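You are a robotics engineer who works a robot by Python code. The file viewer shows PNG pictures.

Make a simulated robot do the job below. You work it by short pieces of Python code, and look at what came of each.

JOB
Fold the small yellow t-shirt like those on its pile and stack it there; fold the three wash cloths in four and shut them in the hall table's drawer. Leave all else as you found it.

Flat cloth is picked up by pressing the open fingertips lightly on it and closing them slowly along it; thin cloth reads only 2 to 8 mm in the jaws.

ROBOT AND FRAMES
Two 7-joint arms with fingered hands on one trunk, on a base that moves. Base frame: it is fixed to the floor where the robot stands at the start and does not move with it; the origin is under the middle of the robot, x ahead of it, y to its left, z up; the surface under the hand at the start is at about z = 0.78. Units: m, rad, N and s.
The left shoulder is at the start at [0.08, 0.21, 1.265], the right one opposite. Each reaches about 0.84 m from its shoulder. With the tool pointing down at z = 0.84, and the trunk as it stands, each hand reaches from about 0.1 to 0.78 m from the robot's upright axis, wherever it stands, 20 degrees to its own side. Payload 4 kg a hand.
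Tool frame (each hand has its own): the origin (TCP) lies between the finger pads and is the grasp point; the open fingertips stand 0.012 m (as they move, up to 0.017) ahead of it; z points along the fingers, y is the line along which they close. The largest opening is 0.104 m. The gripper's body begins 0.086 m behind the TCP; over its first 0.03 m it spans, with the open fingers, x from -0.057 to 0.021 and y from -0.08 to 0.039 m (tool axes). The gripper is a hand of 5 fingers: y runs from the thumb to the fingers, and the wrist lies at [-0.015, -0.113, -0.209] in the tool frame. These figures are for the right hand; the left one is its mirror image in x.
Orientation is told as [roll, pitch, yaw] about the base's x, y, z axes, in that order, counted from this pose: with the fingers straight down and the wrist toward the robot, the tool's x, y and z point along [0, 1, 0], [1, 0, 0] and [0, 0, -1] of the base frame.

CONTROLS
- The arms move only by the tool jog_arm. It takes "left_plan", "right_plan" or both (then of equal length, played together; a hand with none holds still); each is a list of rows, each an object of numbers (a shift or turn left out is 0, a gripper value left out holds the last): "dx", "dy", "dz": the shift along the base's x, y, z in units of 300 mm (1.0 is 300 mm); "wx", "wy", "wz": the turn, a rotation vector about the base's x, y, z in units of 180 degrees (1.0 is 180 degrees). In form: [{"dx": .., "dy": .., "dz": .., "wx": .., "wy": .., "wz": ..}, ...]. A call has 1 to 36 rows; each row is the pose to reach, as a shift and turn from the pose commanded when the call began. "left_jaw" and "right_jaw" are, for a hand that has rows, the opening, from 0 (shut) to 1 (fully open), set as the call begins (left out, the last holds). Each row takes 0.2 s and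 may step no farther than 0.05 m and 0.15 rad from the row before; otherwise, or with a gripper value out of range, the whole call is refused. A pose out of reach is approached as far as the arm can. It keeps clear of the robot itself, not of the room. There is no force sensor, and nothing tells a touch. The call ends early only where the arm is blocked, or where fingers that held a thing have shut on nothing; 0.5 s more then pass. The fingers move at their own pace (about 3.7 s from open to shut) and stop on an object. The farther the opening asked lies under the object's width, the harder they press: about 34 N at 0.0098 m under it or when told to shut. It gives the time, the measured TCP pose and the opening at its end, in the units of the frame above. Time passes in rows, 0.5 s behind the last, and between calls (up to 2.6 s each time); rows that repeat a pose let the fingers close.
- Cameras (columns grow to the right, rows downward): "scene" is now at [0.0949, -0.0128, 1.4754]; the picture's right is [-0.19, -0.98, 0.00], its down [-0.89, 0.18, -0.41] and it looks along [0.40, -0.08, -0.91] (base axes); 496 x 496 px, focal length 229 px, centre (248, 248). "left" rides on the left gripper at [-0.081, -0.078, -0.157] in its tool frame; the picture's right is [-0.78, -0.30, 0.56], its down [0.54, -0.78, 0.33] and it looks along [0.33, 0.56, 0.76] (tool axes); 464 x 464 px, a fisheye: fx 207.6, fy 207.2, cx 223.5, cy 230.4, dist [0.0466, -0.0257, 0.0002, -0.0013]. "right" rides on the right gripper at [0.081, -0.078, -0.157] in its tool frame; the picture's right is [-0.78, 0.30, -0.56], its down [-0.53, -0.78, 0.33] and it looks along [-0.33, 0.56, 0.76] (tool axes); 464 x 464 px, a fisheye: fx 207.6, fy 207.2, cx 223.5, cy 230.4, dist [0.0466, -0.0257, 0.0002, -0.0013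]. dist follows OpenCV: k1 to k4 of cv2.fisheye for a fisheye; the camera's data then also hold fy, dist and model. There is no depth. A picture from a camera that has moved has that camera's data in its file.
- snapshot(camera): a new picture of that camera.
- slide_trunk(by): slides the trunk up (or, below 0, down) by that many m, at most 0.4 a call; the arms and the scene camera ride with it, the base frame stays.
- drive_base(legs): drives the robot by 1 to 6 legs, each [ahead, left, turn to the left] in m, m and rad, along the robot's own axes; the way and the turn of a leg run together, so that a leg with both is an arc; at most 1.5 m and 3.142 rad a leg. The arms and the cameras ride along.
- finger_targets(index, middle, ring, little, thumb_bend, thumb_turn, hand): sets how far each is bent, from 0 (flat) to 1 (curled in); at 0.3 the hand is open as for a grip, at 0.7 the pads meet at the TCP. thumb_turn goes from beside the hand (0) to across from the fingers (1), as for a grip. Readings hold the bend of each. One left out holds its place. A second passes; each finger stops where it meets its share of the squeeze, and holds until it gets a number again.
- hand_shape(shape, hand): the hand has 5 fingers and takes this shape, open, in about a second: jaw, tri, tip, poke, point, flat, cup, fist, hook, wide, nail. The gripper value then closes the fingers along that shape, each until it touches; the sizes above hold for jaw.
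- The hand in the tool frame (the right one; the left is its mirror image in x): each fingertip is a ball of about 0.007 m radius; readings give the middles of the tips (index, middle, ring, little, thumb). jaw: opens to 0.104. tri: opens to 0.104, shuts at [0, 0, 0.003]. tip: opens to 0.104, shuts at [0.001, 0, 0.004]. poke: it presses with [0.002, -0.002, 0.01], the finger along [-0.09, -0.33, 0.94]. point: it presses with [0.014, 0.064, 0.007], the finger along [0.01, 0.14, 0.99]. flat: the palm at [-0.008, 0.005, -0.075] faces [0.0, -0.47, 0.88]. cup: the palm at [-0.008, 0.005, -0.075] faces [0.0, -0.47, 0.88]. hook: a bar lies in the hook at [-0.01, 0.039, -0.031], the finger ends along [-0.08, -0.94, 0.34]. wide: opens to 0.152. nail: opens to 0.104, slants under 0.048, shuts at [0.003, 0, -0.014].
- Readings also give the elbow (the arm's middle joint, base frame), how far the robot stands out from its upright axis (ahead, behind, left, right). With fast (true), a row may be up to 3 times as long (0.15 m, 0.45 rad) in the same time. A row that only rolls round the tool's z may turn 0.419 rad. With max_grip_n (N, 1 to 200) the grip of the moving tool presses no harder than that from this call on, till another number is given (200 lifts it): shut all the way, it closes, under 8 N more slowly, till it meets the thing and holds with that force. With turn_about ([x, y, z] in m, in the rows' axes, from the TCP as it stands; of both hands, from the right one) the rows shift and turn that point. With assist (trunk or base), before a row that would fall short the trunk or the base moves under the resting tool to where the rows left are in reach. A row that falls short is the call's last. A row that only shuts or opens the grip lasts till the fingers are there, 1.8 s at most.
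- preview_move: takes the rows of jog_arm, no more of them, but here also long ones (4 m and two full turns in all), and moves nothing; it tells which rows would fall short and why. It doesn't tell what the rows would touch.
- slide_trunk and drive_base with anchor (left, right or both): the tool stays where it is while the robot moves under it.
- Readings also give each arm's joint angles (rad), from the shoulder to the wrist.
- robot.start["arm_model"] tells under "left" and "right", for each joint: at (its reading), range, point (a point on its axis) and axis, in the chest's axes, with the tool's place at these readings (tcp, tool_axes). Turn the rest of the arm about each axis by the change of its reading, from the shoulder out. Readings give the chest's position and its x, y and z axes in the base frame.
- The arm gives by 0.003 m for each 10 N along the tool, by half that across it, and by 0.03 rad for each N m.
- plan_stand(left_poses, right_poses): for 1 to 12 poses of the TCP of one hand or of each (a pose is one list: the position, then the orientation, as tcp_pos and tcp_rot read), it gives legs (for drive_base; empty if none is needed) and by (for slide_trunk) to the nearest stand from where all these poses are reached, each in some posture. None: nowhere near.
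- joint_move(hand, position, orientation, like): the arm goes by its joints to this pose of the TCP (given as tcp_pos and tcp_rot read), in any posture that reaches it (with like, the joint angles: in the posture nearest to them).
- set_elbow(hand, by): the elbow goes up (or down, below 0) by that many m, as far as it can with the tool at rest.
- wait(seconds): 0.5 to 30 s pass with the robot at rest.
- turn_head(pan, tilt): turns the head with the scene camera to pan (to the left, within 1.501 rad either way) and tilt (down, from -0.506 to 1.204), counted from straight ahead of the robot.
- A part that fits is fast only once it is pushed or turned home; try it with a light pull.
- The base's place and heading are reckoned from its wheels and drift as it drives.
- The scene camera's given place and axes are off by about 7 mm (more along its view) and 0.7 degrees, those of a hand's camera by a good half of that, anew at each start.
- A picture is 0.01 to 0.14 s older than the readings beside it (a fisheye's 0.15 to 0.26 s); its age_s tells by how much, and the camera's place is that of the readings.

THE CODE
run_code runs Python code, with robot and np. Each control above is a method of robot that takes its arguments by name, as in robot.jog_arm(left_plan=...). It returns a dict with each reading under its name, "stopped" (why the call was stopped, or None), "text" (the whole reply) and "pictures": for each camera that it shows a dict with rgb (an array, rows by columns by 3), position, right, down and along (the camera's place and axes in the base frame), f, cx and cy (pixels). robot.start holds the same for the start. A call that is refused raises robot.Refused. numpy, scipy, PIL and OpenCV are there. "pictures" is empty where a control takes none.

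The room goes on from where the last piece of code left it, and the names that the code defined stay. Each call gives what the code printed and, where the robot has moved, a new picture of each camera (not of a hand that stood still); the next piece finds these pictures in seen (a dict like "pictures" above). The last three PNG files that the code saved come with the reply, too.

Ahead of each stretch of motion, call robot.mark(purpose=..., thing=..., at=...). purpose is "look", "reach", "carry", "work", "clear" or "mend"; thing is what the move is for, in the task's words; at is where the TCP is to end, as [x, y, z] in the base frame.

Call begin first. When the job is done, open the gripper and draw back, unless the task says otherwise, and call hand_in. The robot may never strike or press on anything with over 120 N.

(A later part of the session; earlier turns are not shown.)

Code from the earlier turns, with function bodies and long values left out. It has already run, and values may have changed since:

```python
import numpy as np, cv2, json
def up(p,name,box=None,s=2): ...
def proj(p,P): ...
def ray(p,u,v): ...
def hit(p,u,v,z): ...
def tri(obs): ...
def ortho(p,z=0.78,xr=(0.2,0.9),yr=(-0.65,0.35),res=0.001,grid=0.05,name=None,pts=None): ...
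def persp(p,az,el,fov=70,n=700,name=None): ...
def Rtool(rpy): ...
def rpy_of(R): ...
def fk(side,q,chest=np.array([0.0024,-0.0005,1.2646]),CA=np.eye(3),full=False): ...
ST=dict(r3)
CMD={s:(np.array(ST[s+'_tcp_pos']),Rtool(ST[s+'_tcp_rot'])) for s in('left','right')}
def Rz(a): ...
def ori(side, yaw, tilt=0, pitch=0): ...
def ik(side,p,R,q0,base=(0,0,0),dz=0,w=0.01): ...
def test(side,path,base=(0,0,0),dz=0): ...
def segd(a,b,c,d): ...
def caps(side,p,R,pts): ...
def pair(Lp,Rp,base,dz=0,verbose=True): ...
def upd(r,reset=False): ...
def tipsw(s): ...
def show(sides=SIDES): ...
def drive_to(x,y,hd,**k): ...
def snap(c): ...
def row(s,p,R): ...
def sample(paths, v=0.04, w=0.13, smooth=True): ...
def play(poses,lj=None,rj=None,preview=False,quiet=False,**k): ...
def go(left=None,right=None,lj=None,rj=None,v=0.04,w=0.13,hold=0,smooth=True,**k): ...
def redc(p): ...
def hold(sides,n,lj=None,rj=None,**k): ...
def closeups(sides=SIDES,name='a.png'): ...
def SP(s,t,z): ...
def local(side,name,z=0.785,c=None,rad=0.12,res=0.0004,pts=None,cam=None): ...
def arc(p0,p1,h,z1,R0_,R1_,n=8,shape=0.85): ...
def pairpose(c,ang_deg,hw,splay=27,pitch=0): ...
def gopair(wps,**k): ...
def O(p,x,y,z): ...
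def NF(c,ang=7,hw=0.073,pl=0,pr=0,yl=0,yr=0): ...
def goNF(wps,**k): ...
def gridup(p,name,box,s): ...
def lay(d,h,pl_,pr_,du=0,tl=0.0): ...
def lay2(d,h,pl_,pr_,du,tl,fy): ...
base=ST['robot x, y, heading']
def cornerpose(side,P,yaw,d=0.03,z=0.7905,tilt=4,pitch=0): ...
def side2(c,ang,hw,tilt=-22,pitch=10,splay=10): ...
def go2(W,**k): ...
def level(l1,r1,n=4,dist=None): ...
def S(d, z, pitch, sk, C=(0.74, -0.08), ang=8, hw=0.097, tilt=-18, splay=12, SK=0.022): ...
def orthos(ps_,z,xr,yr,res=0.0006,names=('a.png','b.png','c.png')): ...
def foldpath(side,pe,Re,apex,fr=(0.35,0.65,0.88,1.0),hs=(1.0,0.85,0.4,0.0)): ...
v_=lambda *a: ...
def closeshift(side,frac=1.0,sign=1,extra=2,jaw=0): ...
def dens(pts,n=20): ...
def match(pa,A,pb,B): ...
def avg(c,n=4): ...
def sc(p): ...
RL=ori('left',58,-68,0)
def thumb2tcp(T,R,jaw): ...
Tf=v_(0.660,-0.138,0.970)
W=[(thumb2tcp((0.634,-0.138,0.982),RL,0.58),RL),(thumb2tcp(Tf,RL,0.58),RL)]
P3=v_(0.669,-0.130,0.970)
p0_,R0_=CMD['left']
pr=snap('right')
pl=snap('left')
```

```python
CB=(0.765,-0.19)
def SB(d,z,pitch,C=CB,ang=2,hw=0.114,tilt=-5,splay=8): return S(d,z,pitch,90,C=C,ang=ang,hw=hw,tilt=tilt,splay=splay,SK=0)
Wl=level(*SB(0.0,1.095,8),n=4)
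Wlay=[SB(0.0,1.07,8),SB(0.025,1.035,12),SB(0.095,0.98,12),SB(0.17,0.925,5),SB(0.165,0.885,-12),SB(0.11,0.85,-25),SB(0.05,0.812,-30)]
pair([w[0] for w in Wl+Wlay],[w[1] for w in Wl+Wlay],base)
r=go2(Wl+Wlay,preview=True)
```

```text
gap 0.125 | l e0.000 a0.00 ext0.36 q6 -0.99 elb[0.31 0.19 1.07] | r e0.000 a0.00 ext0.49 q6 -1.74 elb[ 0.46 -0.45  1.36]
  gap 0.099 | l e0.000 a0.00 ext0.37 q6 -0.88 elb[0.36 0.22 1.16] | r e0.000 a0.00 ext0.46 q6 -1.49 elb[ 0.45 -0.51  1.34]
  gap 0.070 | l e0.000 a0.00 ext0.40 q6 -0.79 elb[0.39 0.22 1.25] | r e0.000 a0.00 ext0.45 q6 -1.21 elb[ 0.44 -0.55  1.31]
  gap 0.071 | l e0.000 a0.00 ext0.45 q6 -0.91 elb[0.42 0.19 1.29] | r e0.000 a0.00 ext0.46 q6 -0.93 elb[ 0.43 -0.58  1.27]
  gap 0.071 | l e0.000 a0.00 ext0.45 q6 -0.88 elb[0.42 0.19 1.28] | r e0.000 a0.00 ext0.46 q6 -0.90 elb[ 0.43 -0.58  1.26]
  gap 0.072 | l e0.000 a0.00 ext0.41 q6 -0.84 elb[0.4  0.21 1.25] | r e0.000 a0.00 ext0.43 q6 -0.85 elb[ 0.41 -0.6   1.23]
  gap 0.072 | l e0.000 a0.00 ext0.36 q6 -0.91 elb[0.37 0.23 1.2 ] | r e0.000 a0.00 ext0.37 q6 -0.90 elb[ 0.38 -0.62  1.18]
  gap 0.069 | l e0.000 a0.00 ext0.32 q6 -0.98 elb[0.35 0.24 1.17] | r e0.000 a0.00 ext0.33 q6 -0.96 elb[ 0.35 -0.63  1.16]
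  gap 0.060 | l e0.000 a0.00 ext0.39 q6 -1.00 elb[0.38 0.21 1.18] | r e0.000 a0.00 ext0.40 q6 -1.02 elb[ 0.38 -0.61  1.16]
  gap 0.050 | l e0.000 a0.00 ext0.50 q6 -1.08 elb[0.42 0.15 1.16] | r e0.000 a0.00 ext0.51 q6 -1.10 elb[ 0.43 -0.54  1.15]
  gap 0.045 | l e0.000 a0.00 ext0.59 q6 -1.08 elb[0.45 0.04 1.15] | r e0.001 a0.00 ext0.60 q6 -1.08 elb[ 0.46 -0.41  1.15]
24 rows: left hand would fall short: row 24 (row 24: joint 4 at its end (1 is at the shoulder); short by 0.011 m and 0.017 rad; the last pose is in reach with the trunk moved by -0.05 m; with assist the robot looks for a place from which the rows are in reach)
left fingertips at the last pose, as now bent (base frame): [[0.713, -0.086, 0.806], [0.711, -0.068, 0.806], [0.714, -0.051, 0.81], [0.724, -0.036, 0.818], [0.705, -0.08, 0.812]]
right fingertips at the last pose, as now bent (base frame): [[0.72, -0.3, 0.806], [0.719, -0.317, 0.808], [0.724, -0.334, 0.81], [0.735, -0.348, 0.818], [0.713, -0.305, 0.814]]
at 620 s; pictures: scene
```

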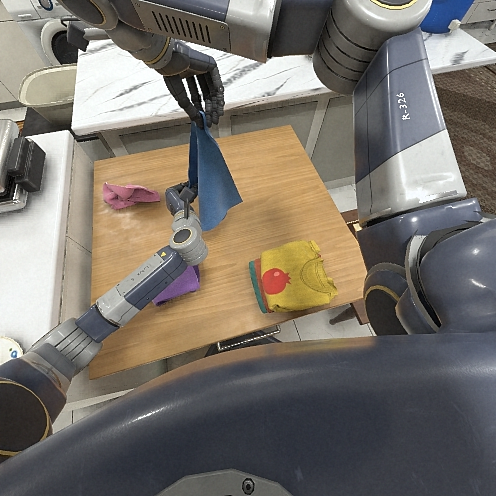

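```python
CB=(0.76,-0.20)
def SB(d,z,pitch,C=CB,ang=4,hw=0.114,tilt=-5,splay=9): return S(d,z,pitch,90,C=C,ang=ang,hw=hw,tilt=tilt,splay=splay,SK=0)
Wl=level(*SB(0.0,1.085,8),n=4)
robot.mark(purpose='carry',thing='blue wash cloth, spread between both hands',at=Wl[-1][1][0].tolist())
go2(Wl,v=0.03,w=0.1)
pr=snap('right'); pl=snap('left'); ps=snap('scene')
up(pr,'r.png',(0,0,464,464),2); up(pl,'l.png',(0,0,464,464),2); up(ps,'s.png',(100,40,340,300),4)
```

```text
STOP clock: 621.3
left_tcp_pos: [0.6733, -0.1245, 0.9729]
left_tcp_rot: [-1.15, -0.031, 0.972]
left_opening: 0.0
left_shape: jaw
left_bend: [0.66, 0.71, 0.72, 0.72, 0.7, 1.0]
left_fingertips: [[-0.006, 0.0067, 0.004], [0.0111, 0.0012, 0.0047], [0.0281, -0.0007, -0.0003], [0.043, 0.001, -0.0117], [-0.0019, -0.0052, 0.0025]]
left_joint angles: [0.515, 0.581, -1.546, 1.602, -0.609, -1.056, 2.623]
left_elbow: [0.268, 0.133, 1.014]
right_tcp_pos: [0.6417, -0.1985, 1.1834]
right_tcp_rot: [-0.291, 0.092, -0.47]
right_opening: 0.0
right_shape: jaw
right_bend: [0.7, 0.72, 0.72, 0.72, 0.7, 1.0]
right_fingert
t 621.3 stopped stopped in row 3 (left hand): the arm was blocked; the commanded pose is now the measured one base [0.0994, -0.2032, 0.139] chest z 1.2645
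  left [ 0.6733 -0.1245  0.9729] dev mm [ -78.7  -38.2 -112.1] rot dev [-1.031 -0.384  0.854] open 0.0 tip bottom z [0.9699 0.9539 0.9404 0.9315 0.9665] elb [0.27 0.13 1.01]
  right [ 0.6417 -0.1985  1.1834] dev mm [-126.3  115.2   98.4] rot dev [-0.355  0.28  -0.682] open 0.0 tip bottom z [1.1688 1.1754 1.1841 1.2004 1.1741] elb [ 0.49 -0.4   1.37]
at 622 s; pictures: scene, right, left, r.png, l.png, s.png
```

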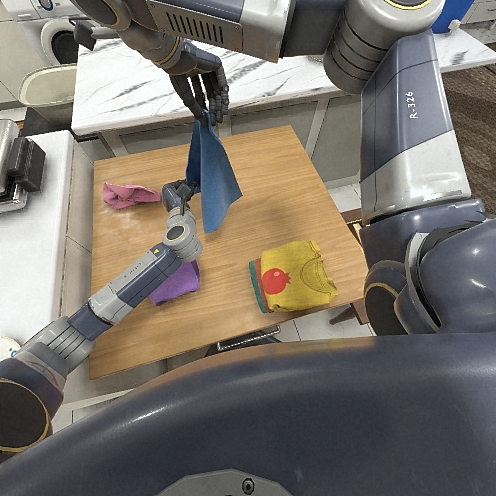

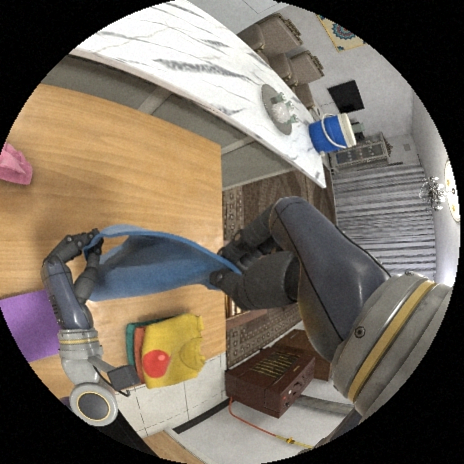

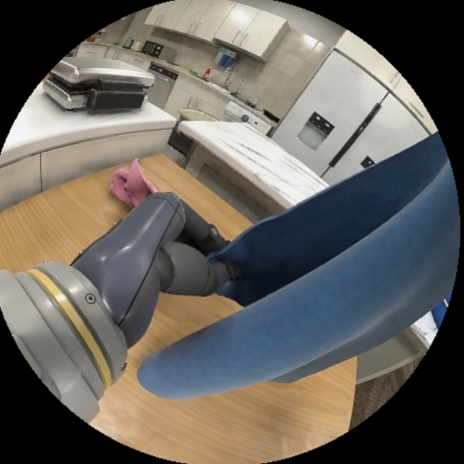

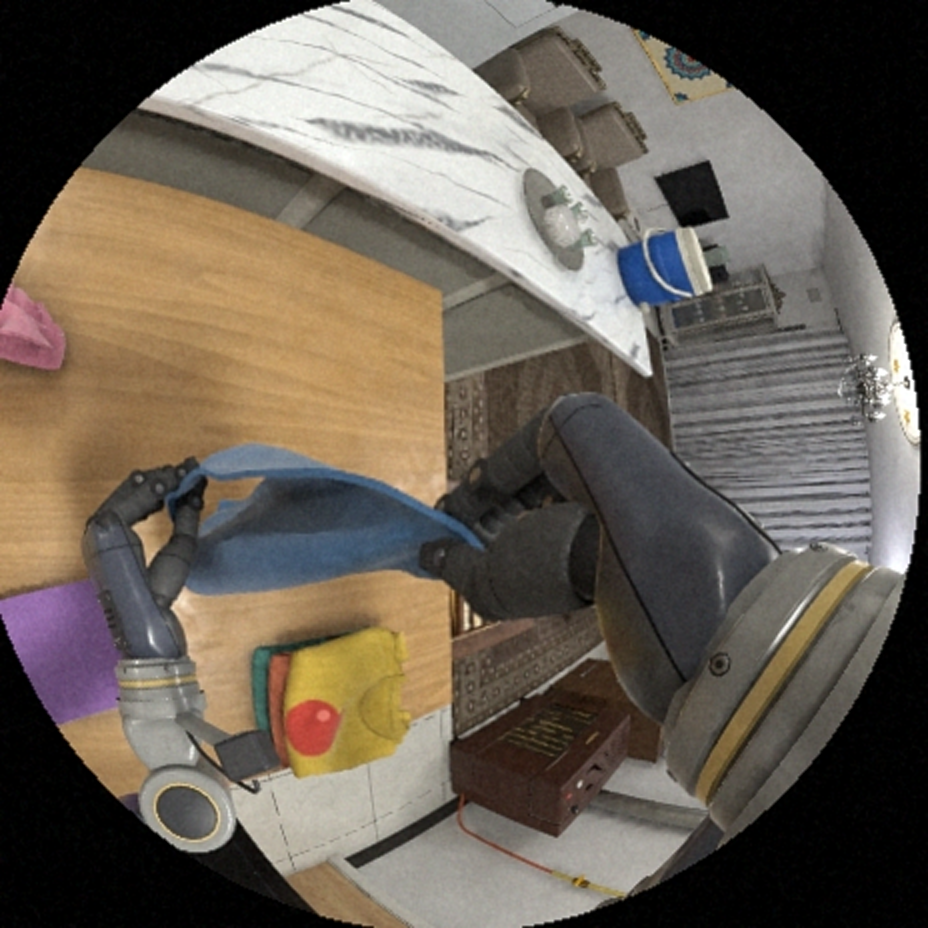

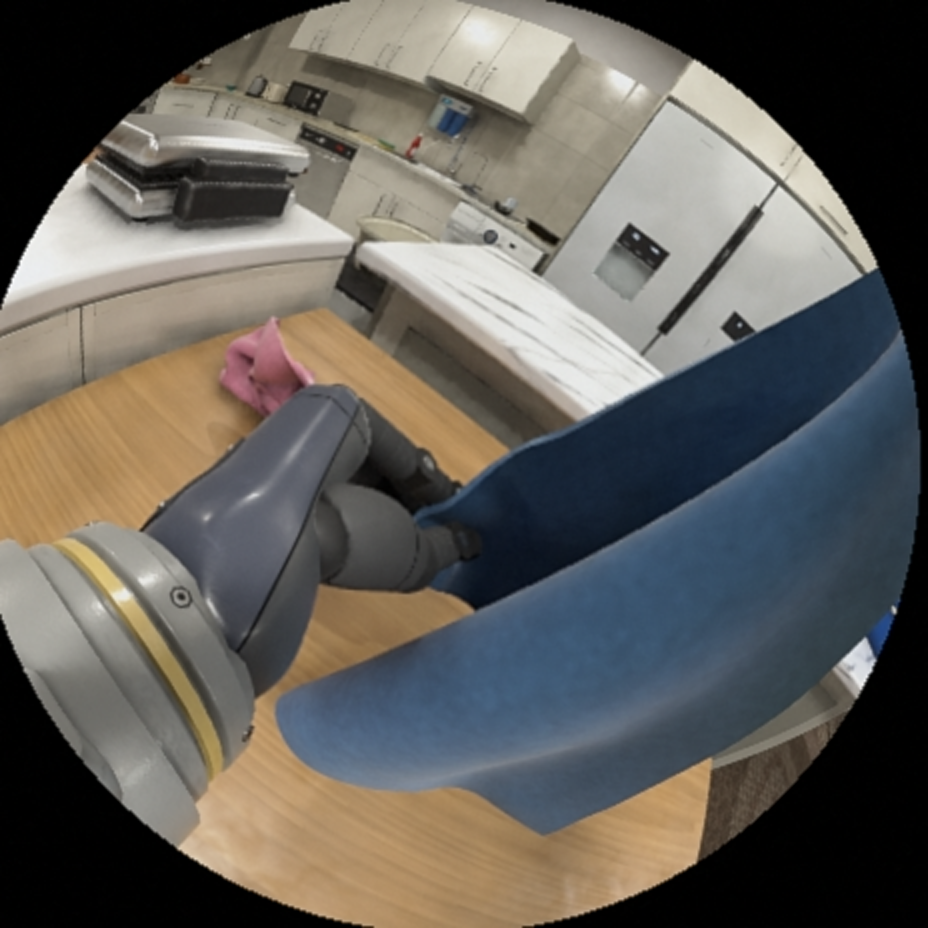

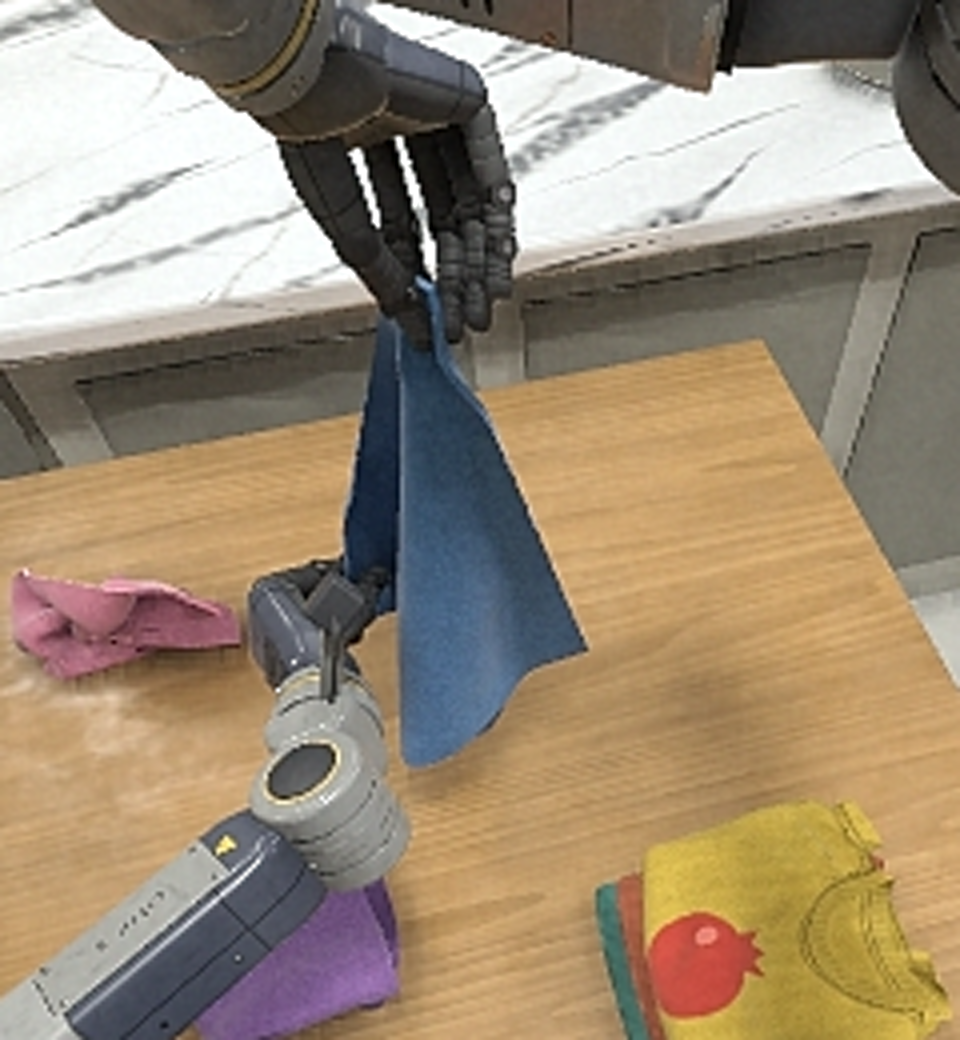

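```python
print(ST['text'] if 'text' in ST else None)
print({k:ST[k] for k in ST if 'row' in k or 'allow' in k or 'stop' in k})
print(ST['left_joint angles'],ST['right_joint angles'])
print(np.linalg.norm(CMD['left'][0]-CMD['right'][0]))
```

```text
clock: 6.5
left_tcp_pos: [0.4207, 0.0792, 0.9801]
left_tcp_rot: [0.0, 0.002, 0.002]
left_opening: 0.1037
left_shape: jaw
left_bend: [0.3, 0.3, 0.3, 0.3, 0.3, 0.97]
left_fingertips: [[-0.0064, 0.0582, 0.0029], [0.0111, 0.0586, 0.004], [0.0282, 0.0599, -0.0001], [0.0433, 0.0564, -0.0193], [0.0, -0.0592, 0.0015]]
left_joint angles: [-0.314, 0.239, -0.178, 2.1, -0.255, -1.747, 0.379]
left_elbow: [0.13, 0.197, 0.969]
right_tcp_pos: [0.4478, -0.2712, 0.9753]
right_tcp_rot: [0.0, 0.002, 0.0]
right_opening: 0.1037
right_shape: jaw
right_bend: [0.3, 0.3, 0.3, 0.3, 0.3, 0.97]
right_fingertips: [[0.006, 0.0581, 0.0037], [-0.0105, 0.0595, 0.0042], [-0.0286, 0.0591, 0.0006], [-0.0431, 0.0573, -0.0191], [0.0003, -0.0593, 0.0014]]
right_joint angles: [0.075, 0.257, 0.244, 2.058, 0.136, -1.689, -0.271]
right_elbow: [0.138, -0.2091, 0.97]
trunk travel left (down, up): [-0.64, 0.2]
robot x, y, heading: [0.0023, -0.0032, -0.001]
stands out: [0.52, 0.27, 0.29, 0.33]
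chest position: [0.0024, -0.0005, 1.2646]
chest axes: [[1.0, 0.0, -0.0019], [0.0, 1.0, 0.0004], [0.0019, -0.0004, 1.0]]
head pan, tilt: [-0.098, 1.0]
{'stopped': 'stopped in row 3 (left hand): the arm was blocked; the commanded pose is now the measured one', "left joints allow a turn about the tool's z of": [4.014, -3.84], "right joints allow a turn about the tool's z of": [0.175, -2.443], 'stopped in row 7 (right hand)': 'the arm was blocked; the commanded pose is now the measured one', 'stopped in row 3 (left hand)': 'the arm was blocked; the commanded pose is now the measured one'}
[0.515, 0.581, -1.546, 1.602, -0.609, -1.056, 2.623] [0.087, 1.915, -1.576, 1.154, 1.316, -1.979, 1.428]
0.22535485350886056
at 622 s; pictures: none, as the robot has not moved
```

```python
l1,r1=SB(0.0,1.085,8,hw=0.108)
Wl=level(l1,r1,n=5)
W2=[]
for i,(l,r) in enumerate(Wl):
    c=(l[0]+r[0])/2; d=l[0]-r[0]; d=d/np.linalg.norm(d)*(0.212 if i<4 else 0.216)
    W2.append(((c+d/2,l[1]),(c-d/2,r[1])))
r=go2(W2,v=0.022,w=0.07,preview=True)
if 'every row' in r['text']:
    robot.mark(purpose='carry',thing='blue wash cloth, spread between both hands',at=W2[-1][1][0].tolist())
    r=go2(W2,v=0.022,w=0.07)
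    if r['stopped']: print(r['text'])
    pr=snap('right'); pl=snap('left'); ps=snap('scene')
    up(pr,'r.png',(0,0,464,464),2); up(pl,'l.png',(0,0,464,464),2); up(ps,'s.png',(100,40,340,300),4)
```

```text
20 rows: every row is in reach
left fingertips at the last pose, as now bent (base frame): [[0.759, -0.101, 1.082], [0.755, -0.082, 1.079], [0.755, -0.065, 1.083], [0.757, -0.049, 1.093], [0.748, -0.095, 1.082]]
right fingertips at the last pose, as now bent (base frame): [[0.77, -0.301, 1.081], [0.769, -0.319, 1.08], [0.772, -0.336, 1.082], [0.777, -0.351, 1.093], [0.761, -0.306, 1.082]]
STOP clock: 628.6
left_tcp_pos: [0.7327, -0.0896, 1.0492]
left_tcp_rot: [-0.363, -0.222, 0.19]
left_opening: 0.0
left_shape: jaw
left_bend: [0.65, 0.71, 0.72, 0.72, 0.7, 1.0]
left_fingertips: [[-0.0074, 0.008, 0.0066], [0.0111, 0.0012, 0.0047], [0.0281, -0.0007, -0.0003], [0.043, 0.001, -0.0117], [-0.0015, -0.0032, 0.0028]]
left_joint angles: [0.48, 1.443, -1.621, 1.468, 0.707, -0.85, 1.44]
left_elbow: [0.381, 0.206, 1.228]
right_tcp_pos: [0.735, -0.2922, 1.1154]
right_tcp_rot: [0.007, -0.061, 0.047]
right_opening: 0.0
right_shape: jaw
right_bend: [0.69, 0.72, 0.72, 0.72, 0.7, 1.0]
right_fingertips
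t 628.6 stopped stopped in row 17 (left hand): the arm was blocked; the commanded pose is now the measured one base [0.0994, -0.2032, 0.139] chest z 1.2651
  left [ 0.7327 -0.0896  1.0492] dev mm [-19.8   2.7 -35.8] rot dev [-0.266 -0.098  0.214] open 0.0 tip bottom z [1.0405 1.0343 1.0326 1.0382 1.0395] elb [0.38 0.21 1.23]
  right [ 0.735  -0.2922  1.1154] dev mm [-32.5  15.5  30.4] rot dev [-0.09   0.067 -0.176] open 0.0 tip bottom z [1.1032 1.1052 1.1076 1.1209 1.1059] elb [ 0.45 -0.57  1.3 ]
clock: 628.6
left_tcp_pos: [0.7327, -0.0896, 1.0492]
left_tcp_rot: [-0.363, -0.222, 0.19]
left_opening: 0.0
left_shape: jaw
left_bend: [0.65, 0.71, 0.72, 0.72, 0.7, 1.0]
left_fingertips: [[-0.0074, 0.008, 0.0066], [0.0111, 0.0012, 0.0047], [0.0281, -0.0007, -0.0003], [0.043, 0.001, -0.0117], [-0.0015, -0.0032, 0.0028]]
left_joint angles: [0.48, 1.443, -1.621, 1.468, 0.707, -0.85, 1.44]
left_elbow: [0.381, 0.206, 1.228]
right_tcp_pos: [0.735, -0.2922, 1.1154]
right_tcp_rot: [0.007, -0.061, 0.047]
right_opening: 0.0
right_shape: jaw
right_bend: [0.69, 0.72, 0.72, 0.72, 0.7, 1.0]
right_fingertips: [[0.0069, 0.0046, 0.0055], [-0.011, -0.0024, 0.003], [-0.0283, -0.0012, 0.0005], [-0.0422, 0.0023, -0.0127], [0.0028, -0.006, 0.0022]]
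right_joint angles: [0.695, 1.684, -1.499, 1.513, 1.1, -1.225, 1.004]
right_elbow: [0.452, -0.573, 1.298]
left joints allow a turn about the tool's z of: [0.524, -2.094]
right joints allow a turn about the tool's z of: [1.92, -2.094]
trunk travel left (down, up): [-0.64, 0.2]
robot x, y, heading: [0.0994, -0.2032, 0.139]
stands out: [0.68, 0.27, 0.43, 0.48]
chest position: [0.1043, -0.2017, 1.2651]
chest axes: [[0.9901, 0.1403, -0.0033], [-0.1403, 0.9901, -0.0002], [0.0032, 0.0006, 1.0]]
head pan, tilt: [-0.298, 1.101]
stopped in row 17 (left hand): the arm was blocked; the commanded pose is now the measured one
at 629 s; pictures: scene, right, left, r.png, l.png, s.png
```

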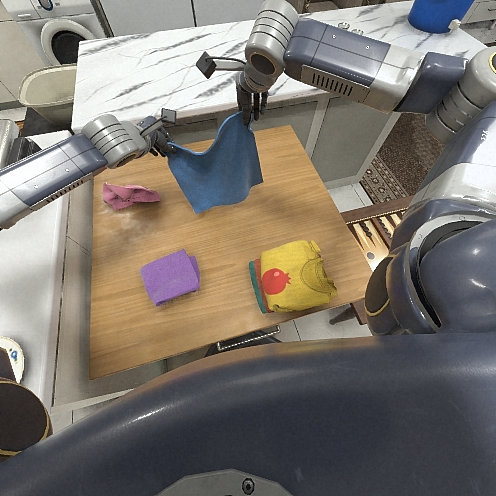

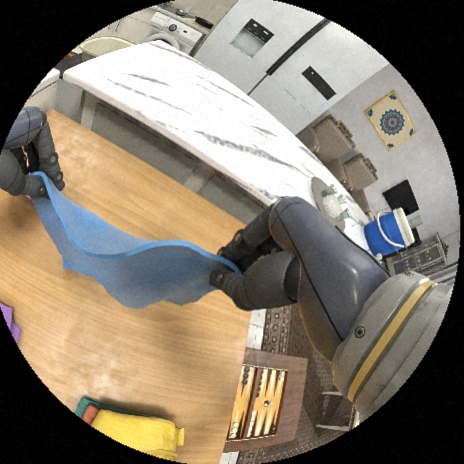

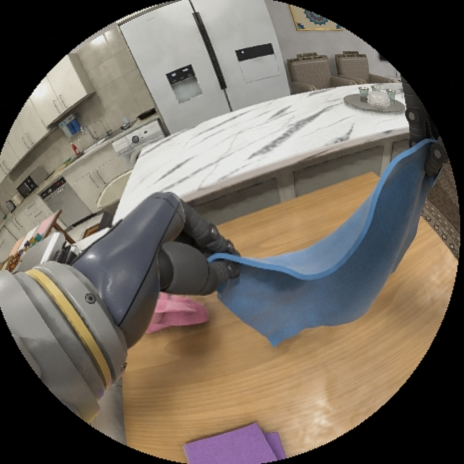

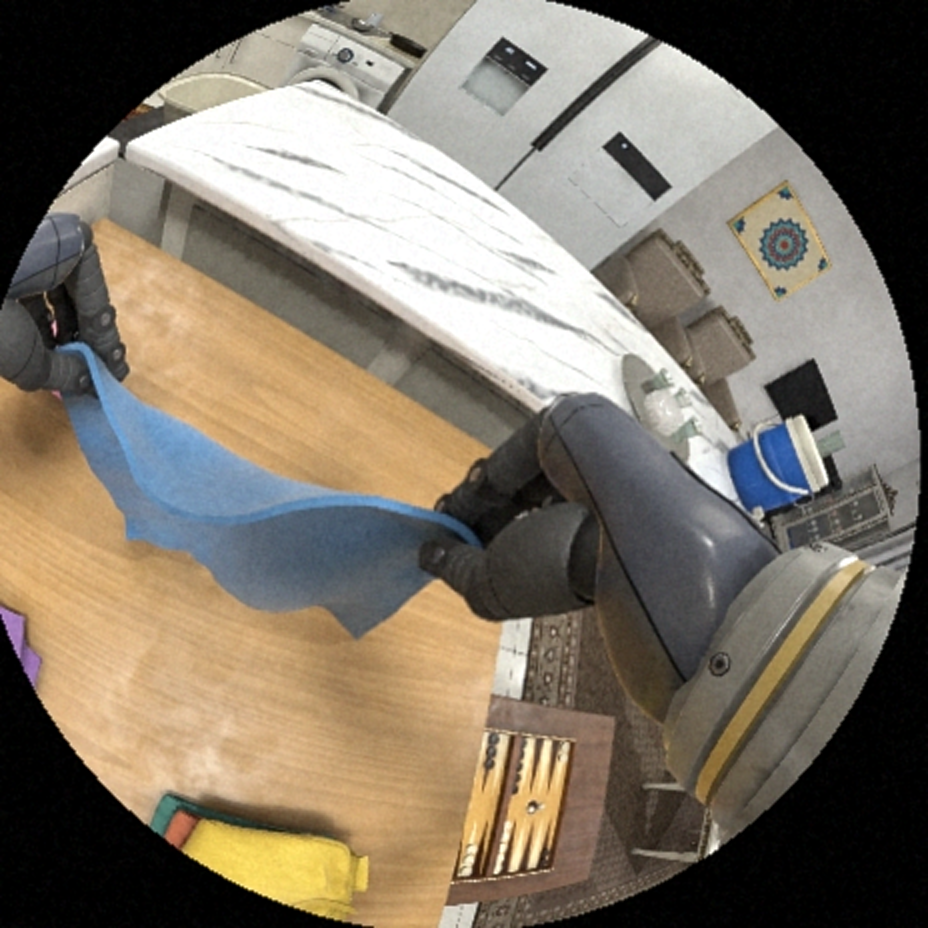

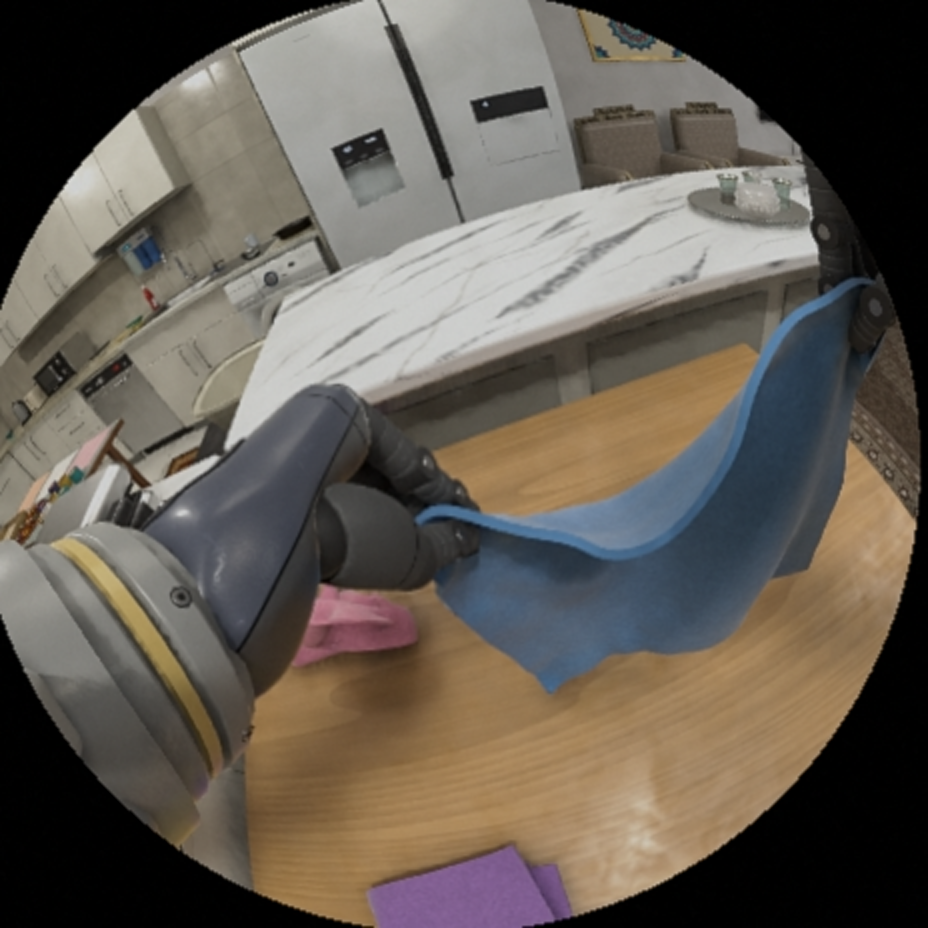

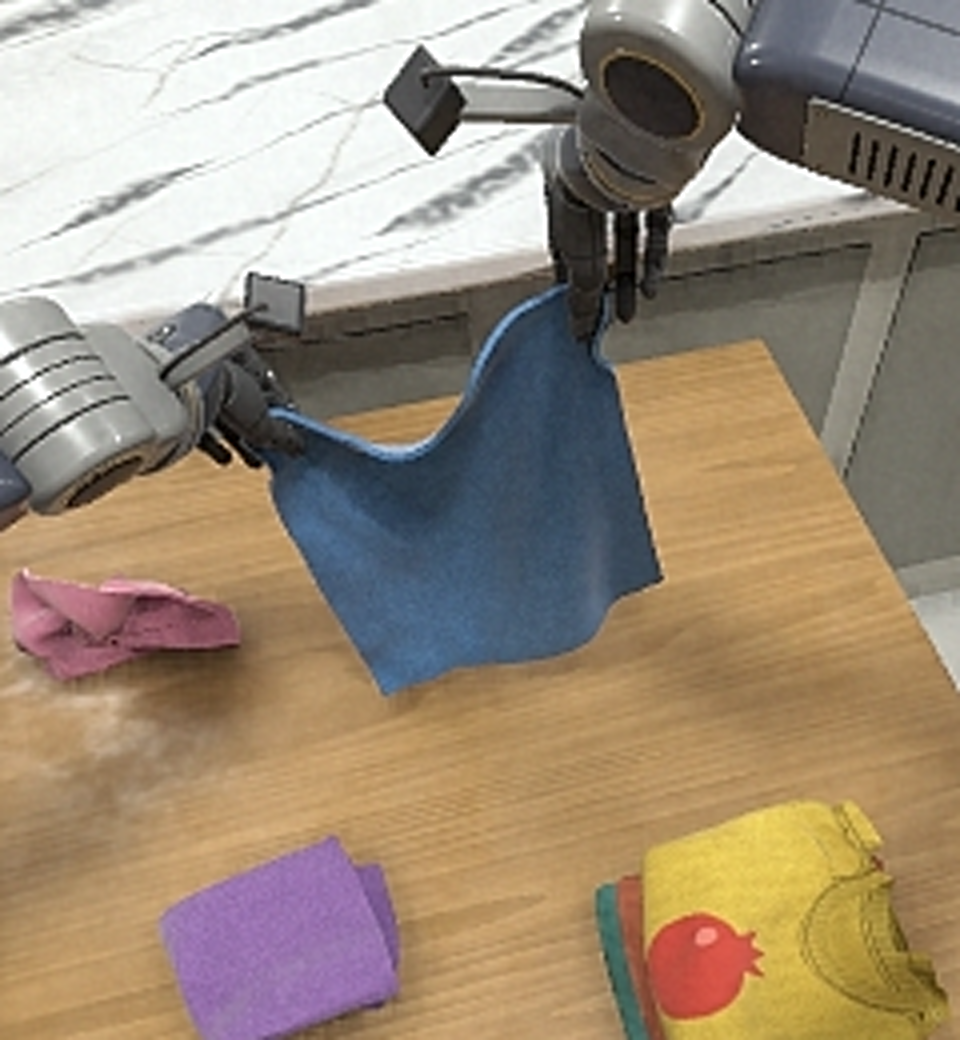

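```python
def SB(d,z,pitch,C=CB,ang=4,hw=0.118,tilt=-7,splay=9): return S(d,z,pitch,90,C=C,ang=ang,hw=hw,tilt=tilt,splay=splay,SK=0)
W2=level(*SB(0.0,1.075,8),n=2)
robot.mark(purpose='carry',thing='blue wash cloth, spread between both hands',at=W2[-1][1][0].tolist())
r=go2(W2,v=0.015,w=0.06)
pr=snap('right'); pl=snap('left'); ps=snap('scene')
up(pr,'r.png',(0,130,300,400),3); up(pl,'l.png',(164,130,464,400),3); gridup(ps,'s.png',(150,90,290,230),6)
```

```text
t 632.0 stopped None base [0.0994, -0.2032, 0.139] chest z 1.2657
  left [ 0.7513 -0.0826  1.0762] dev mm [-0.5 -0.3  1.2] rot dev [ 0.003 -0.003 -0.   ] open 0.0 tip bottom z [1.0647 1.0628 1.0661 1.0757 1.0667] elb [0.4  0.18 1.28]
  right [ 0.7674 -0.3168  1.0756] dev mm [-0.8  0.9  0.6] rot dev [0.    0.003 0.005] open 0.0 tip bottom z [1.0647 1.064  1.0645 1.0762 1.066 ] elb [ 0.43 -0.6   1.25]
at 633 s; pictures: scene, right, left, r.png, l.png, s.png
```

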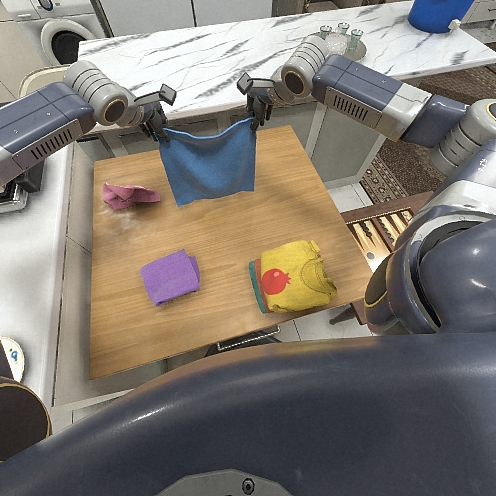

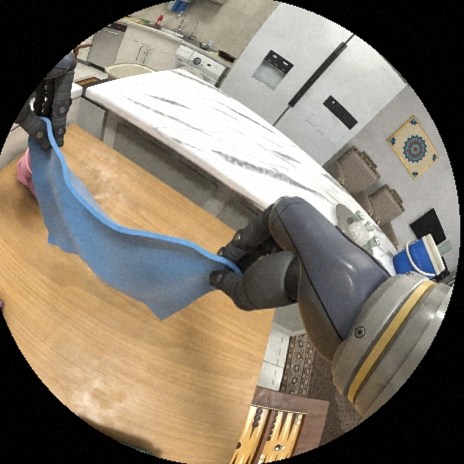

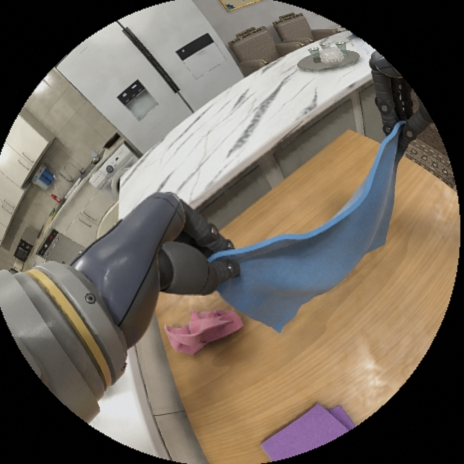

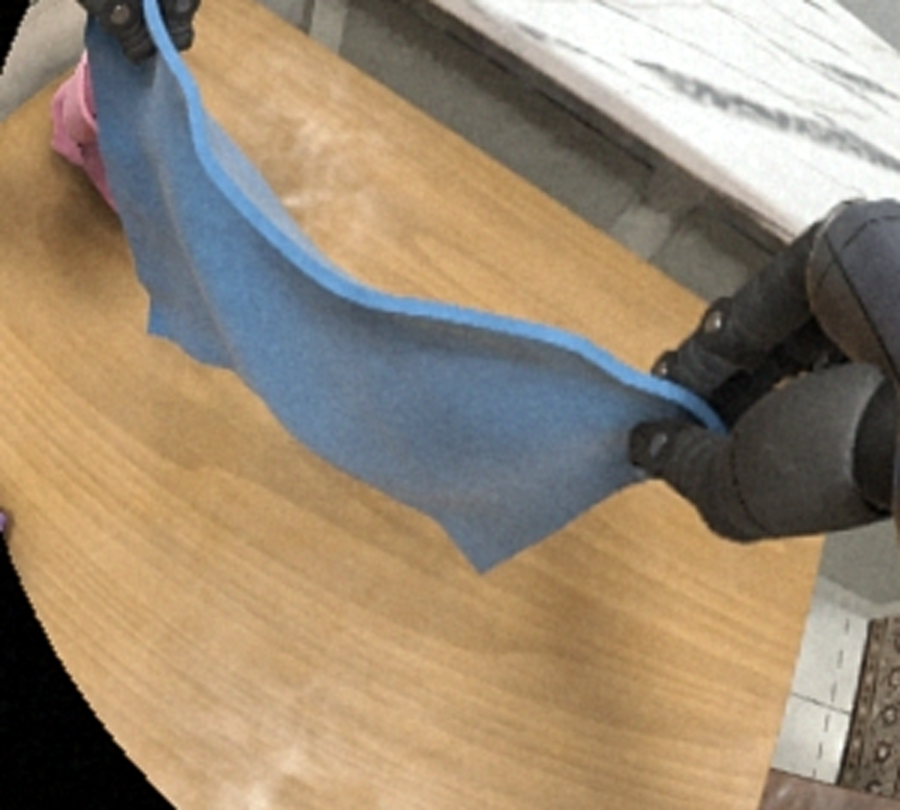

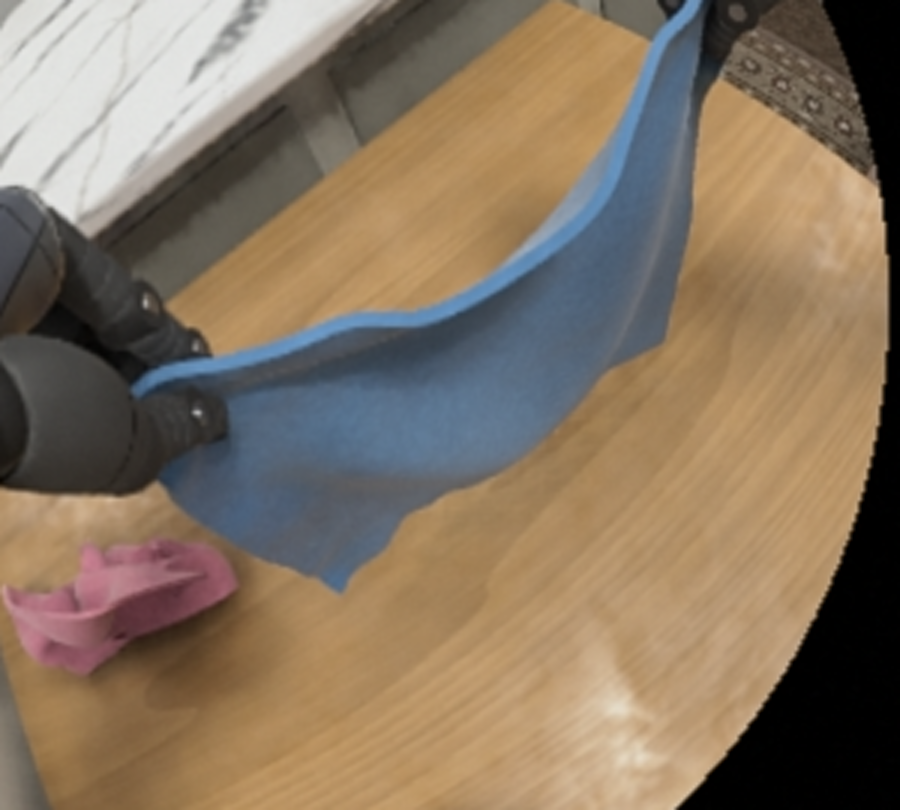

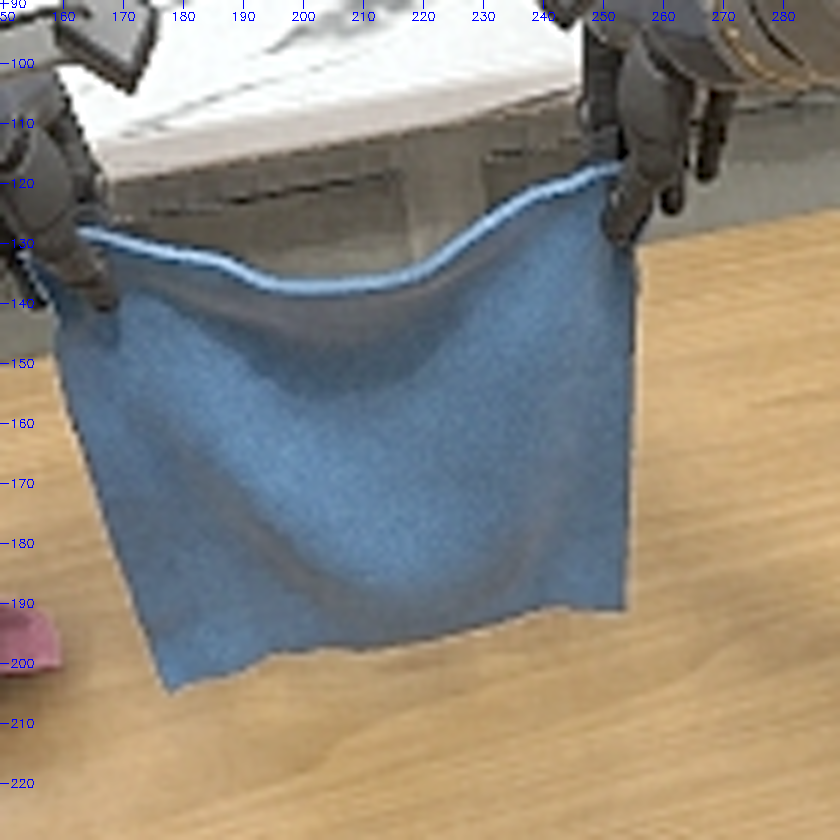

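```python
ps2=sc(ps)
print('C',tri([(pl,278,327),(pr,50,241),(ps2,178,205)]))
print('D',tri([(pl,386,244),(pr,161,321),(ps2,254,191)]))
print(CMD['left'][0],CMD['right'][0])
```

```text
C (array([ 0.73680941, -0.04870967,  0.80948521]), [0.0062, 0.0066, 0.0012])
D (array([ 0.76637063, -0.33183867,  0.7995417 ]), [0.0019, 0.0023, 0.0007])
[ 0.75176874 -0.08228744  1.075     ] [ 0.76823126 -0.31771256  1.075     ]
at 633 s; pictures: none, as the robot has not moved
```

```python
def SB(d,z,pitch,C=CB,ang=4,hw=0.121,tilt=-7,splay=9): return S(d,z,pitch,90,C=C,ang=ang,hw=hw,tilt=tilt,splay=splay,SK=0)
W=[SB(0.014,1.06,12),SB(0.045,1.037,14),SB(0.105,0.987,10),SB(0.175,0.925,0)]
robot.mark(purpose='work',thing='blue wash cloth, lay its lower half flat',at=W[-1][1][0].tolist())
r=go2(W,v=0.025,w=0.08)
pr=snap('right'); pl=snap('left'); ps=snap('scene')
ortho(pr,z=0.785,xr=(0.5,0.82),yr=(-0.42,0.02),res=0.0005,name='r.png',grid=0.02); ortho(pl,z=0.785,xr=(0.5,0.82),yr=(-0.42,0.02),res=0.0005,name='l.png',grid=0.02); gridup(ps,'s.png',(130,140,300,280),6)
```

```text
t 636.1 stopped None base [0.0994, -0.2032, 0.139] chest z 1.265
  left [ 0.5777 -0.0919  0.9257] dev mm [ 0.7 -0.4  0.7] rot dev [-0.002  0.002 -0.002] open 0.0 tip bottom z [0.913  0.9122 0.9155 0.925  0.9166] elb [0.36 0.23 1.21]
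  right [ 0.5927 -0.332   0.9249] dev mm [-1.2  0.9 -0.1] rot dev [0.001 0.002 0.005] open 0.0 tip bottom z [0.9133 0.9136 0.9139 0.9253 0.9161] elb [ 0.34 -0.65  1.17]
at 636 s; pictures: scene, right, left, r.png, l.png, s.png
```

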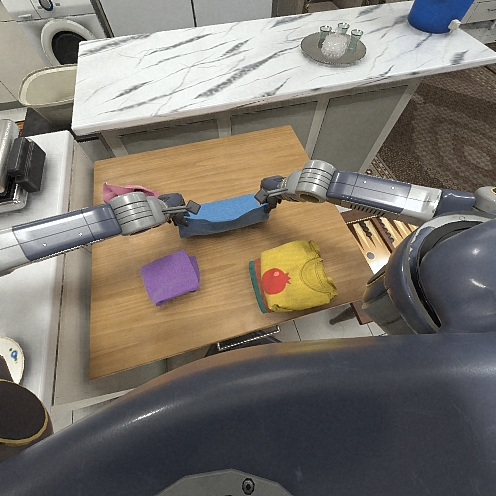

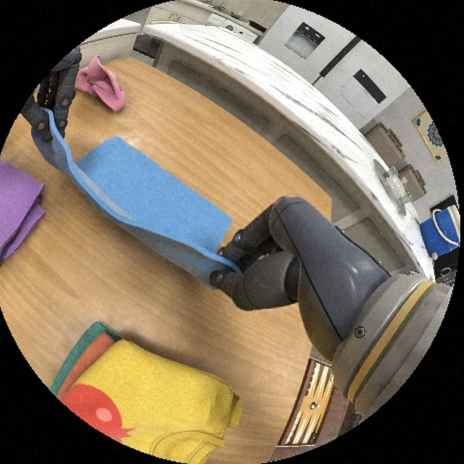

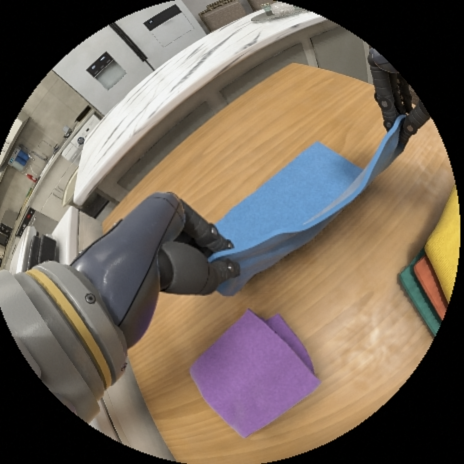

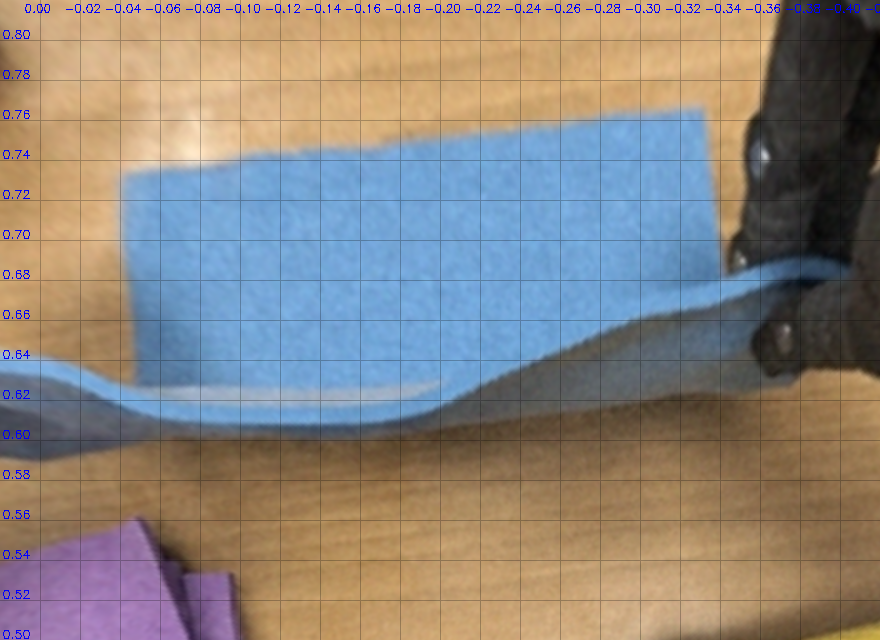

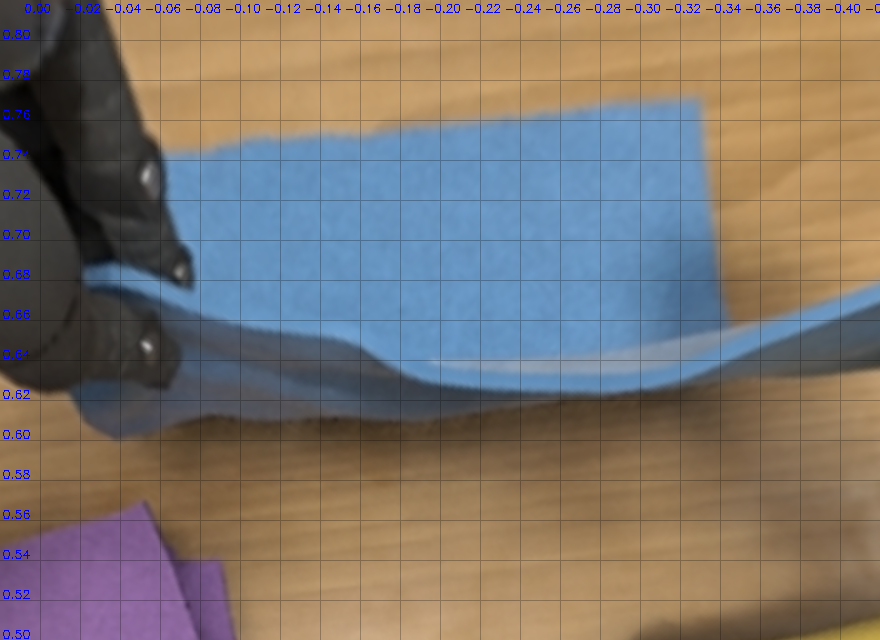

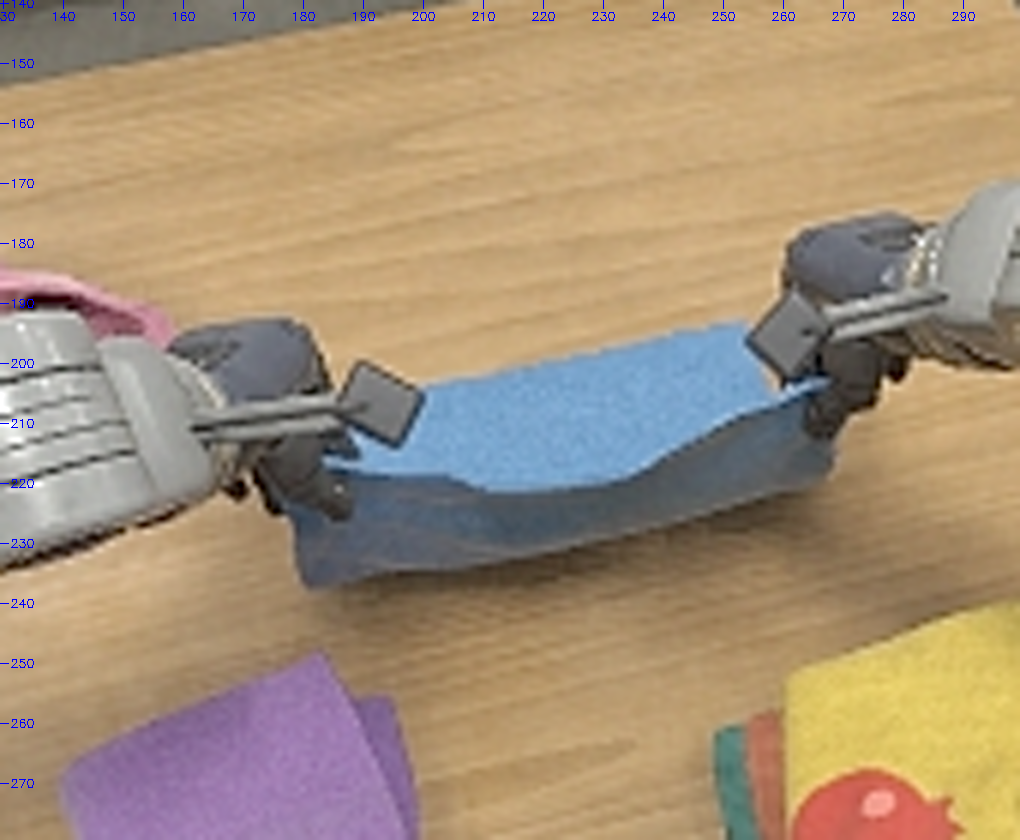

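```python
CB2=(0.7545,-0.194)
def SF(d,z,pitch,sk=0.0):
    l,r=S(d,z,pitch,90,C=CB2,ang=6,hw=0.1215,tilt=-5,splay=7,SK=0); u=Rz(6)@np.array([1.,0,0])
    return (l[0]-u*sk/2,l[1]),(r[0]+u*sk/2,r[1])
W=[SF(0.150,0.905,-8),SF(0.105,0.88,-17,0.003),SF(0.062,0.845,-22,0.006),SF(0.040,0.818,-22,0.008)]
r=go2(W+[SF(0.03,0.806,-22,0.008)],v=0.022,w=0.08,preview=True)
if 'every row' in r['text']:
    robot.mark(purpose='work',thing='blue wash cloth, first fold',at=W[-1][1][0].tolist())
    r=go2(W,v=0.022,w=0.08)
    pr=snap('right'); pl=snap('left'); ps=snap('scene')
    ortho(pr,z=0.785,xr=(0.55,0.82),yr=(-0.42,0.02),res=0.0005,name='r.png',grid=0.02); ortho(pl,z=0.785,xr=(0.55,0.82),yr=(-0.42,0.02),res=0.0005,name='l.png',grid=0.02); gridup(ps,'s.png',(130,140,300,280),6)
```

```text
10 rows: every row is in reach
left fingertips at the last pose, as now bent (base frame): [[0.713, -0.084, 0.799], [0.706, -0.066, 0.801], [0.708, -0.049, 0.804], [0.715, -0.033, 0.813], [0.704, -0.08, 0.805]]
right fingertips at the last pose, as now bent (base frame): [[0.741, -0.31, 0.801], [0.74, -0.328, 0.803], [0.746, -0.344, 0.804], [0.757, -0.358, 0.813], [0.734, -0.315, 0.807]]
t 638.8 stopped None base [0.0994, -0.2032, 0.139] chest z 1.2647
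  left [ 0.6983 -0.0781  0.8186] dev mm [ 0.3 -0.3  0.6] rot dev [-0.002 -0.003  0.002] open 0.0 tip bottom z [0.8031 0.8059 0.8096 0.8182 0.8097] elb [0.42 0.1  1.16]
  right [ 0.7305 -0.317   0.8175] dev mm [-0.9  1.6 -0.5] rot dev [ 0.002 -0.001  0.001] open 0.0 tip bottom z [0.8043 0.8091 0.808  0.8176 0.8109] elb [ 0.47 -0.51  1.15]
at 639 s; pictures: scene, right, left, r.png, l.png, s.png
```

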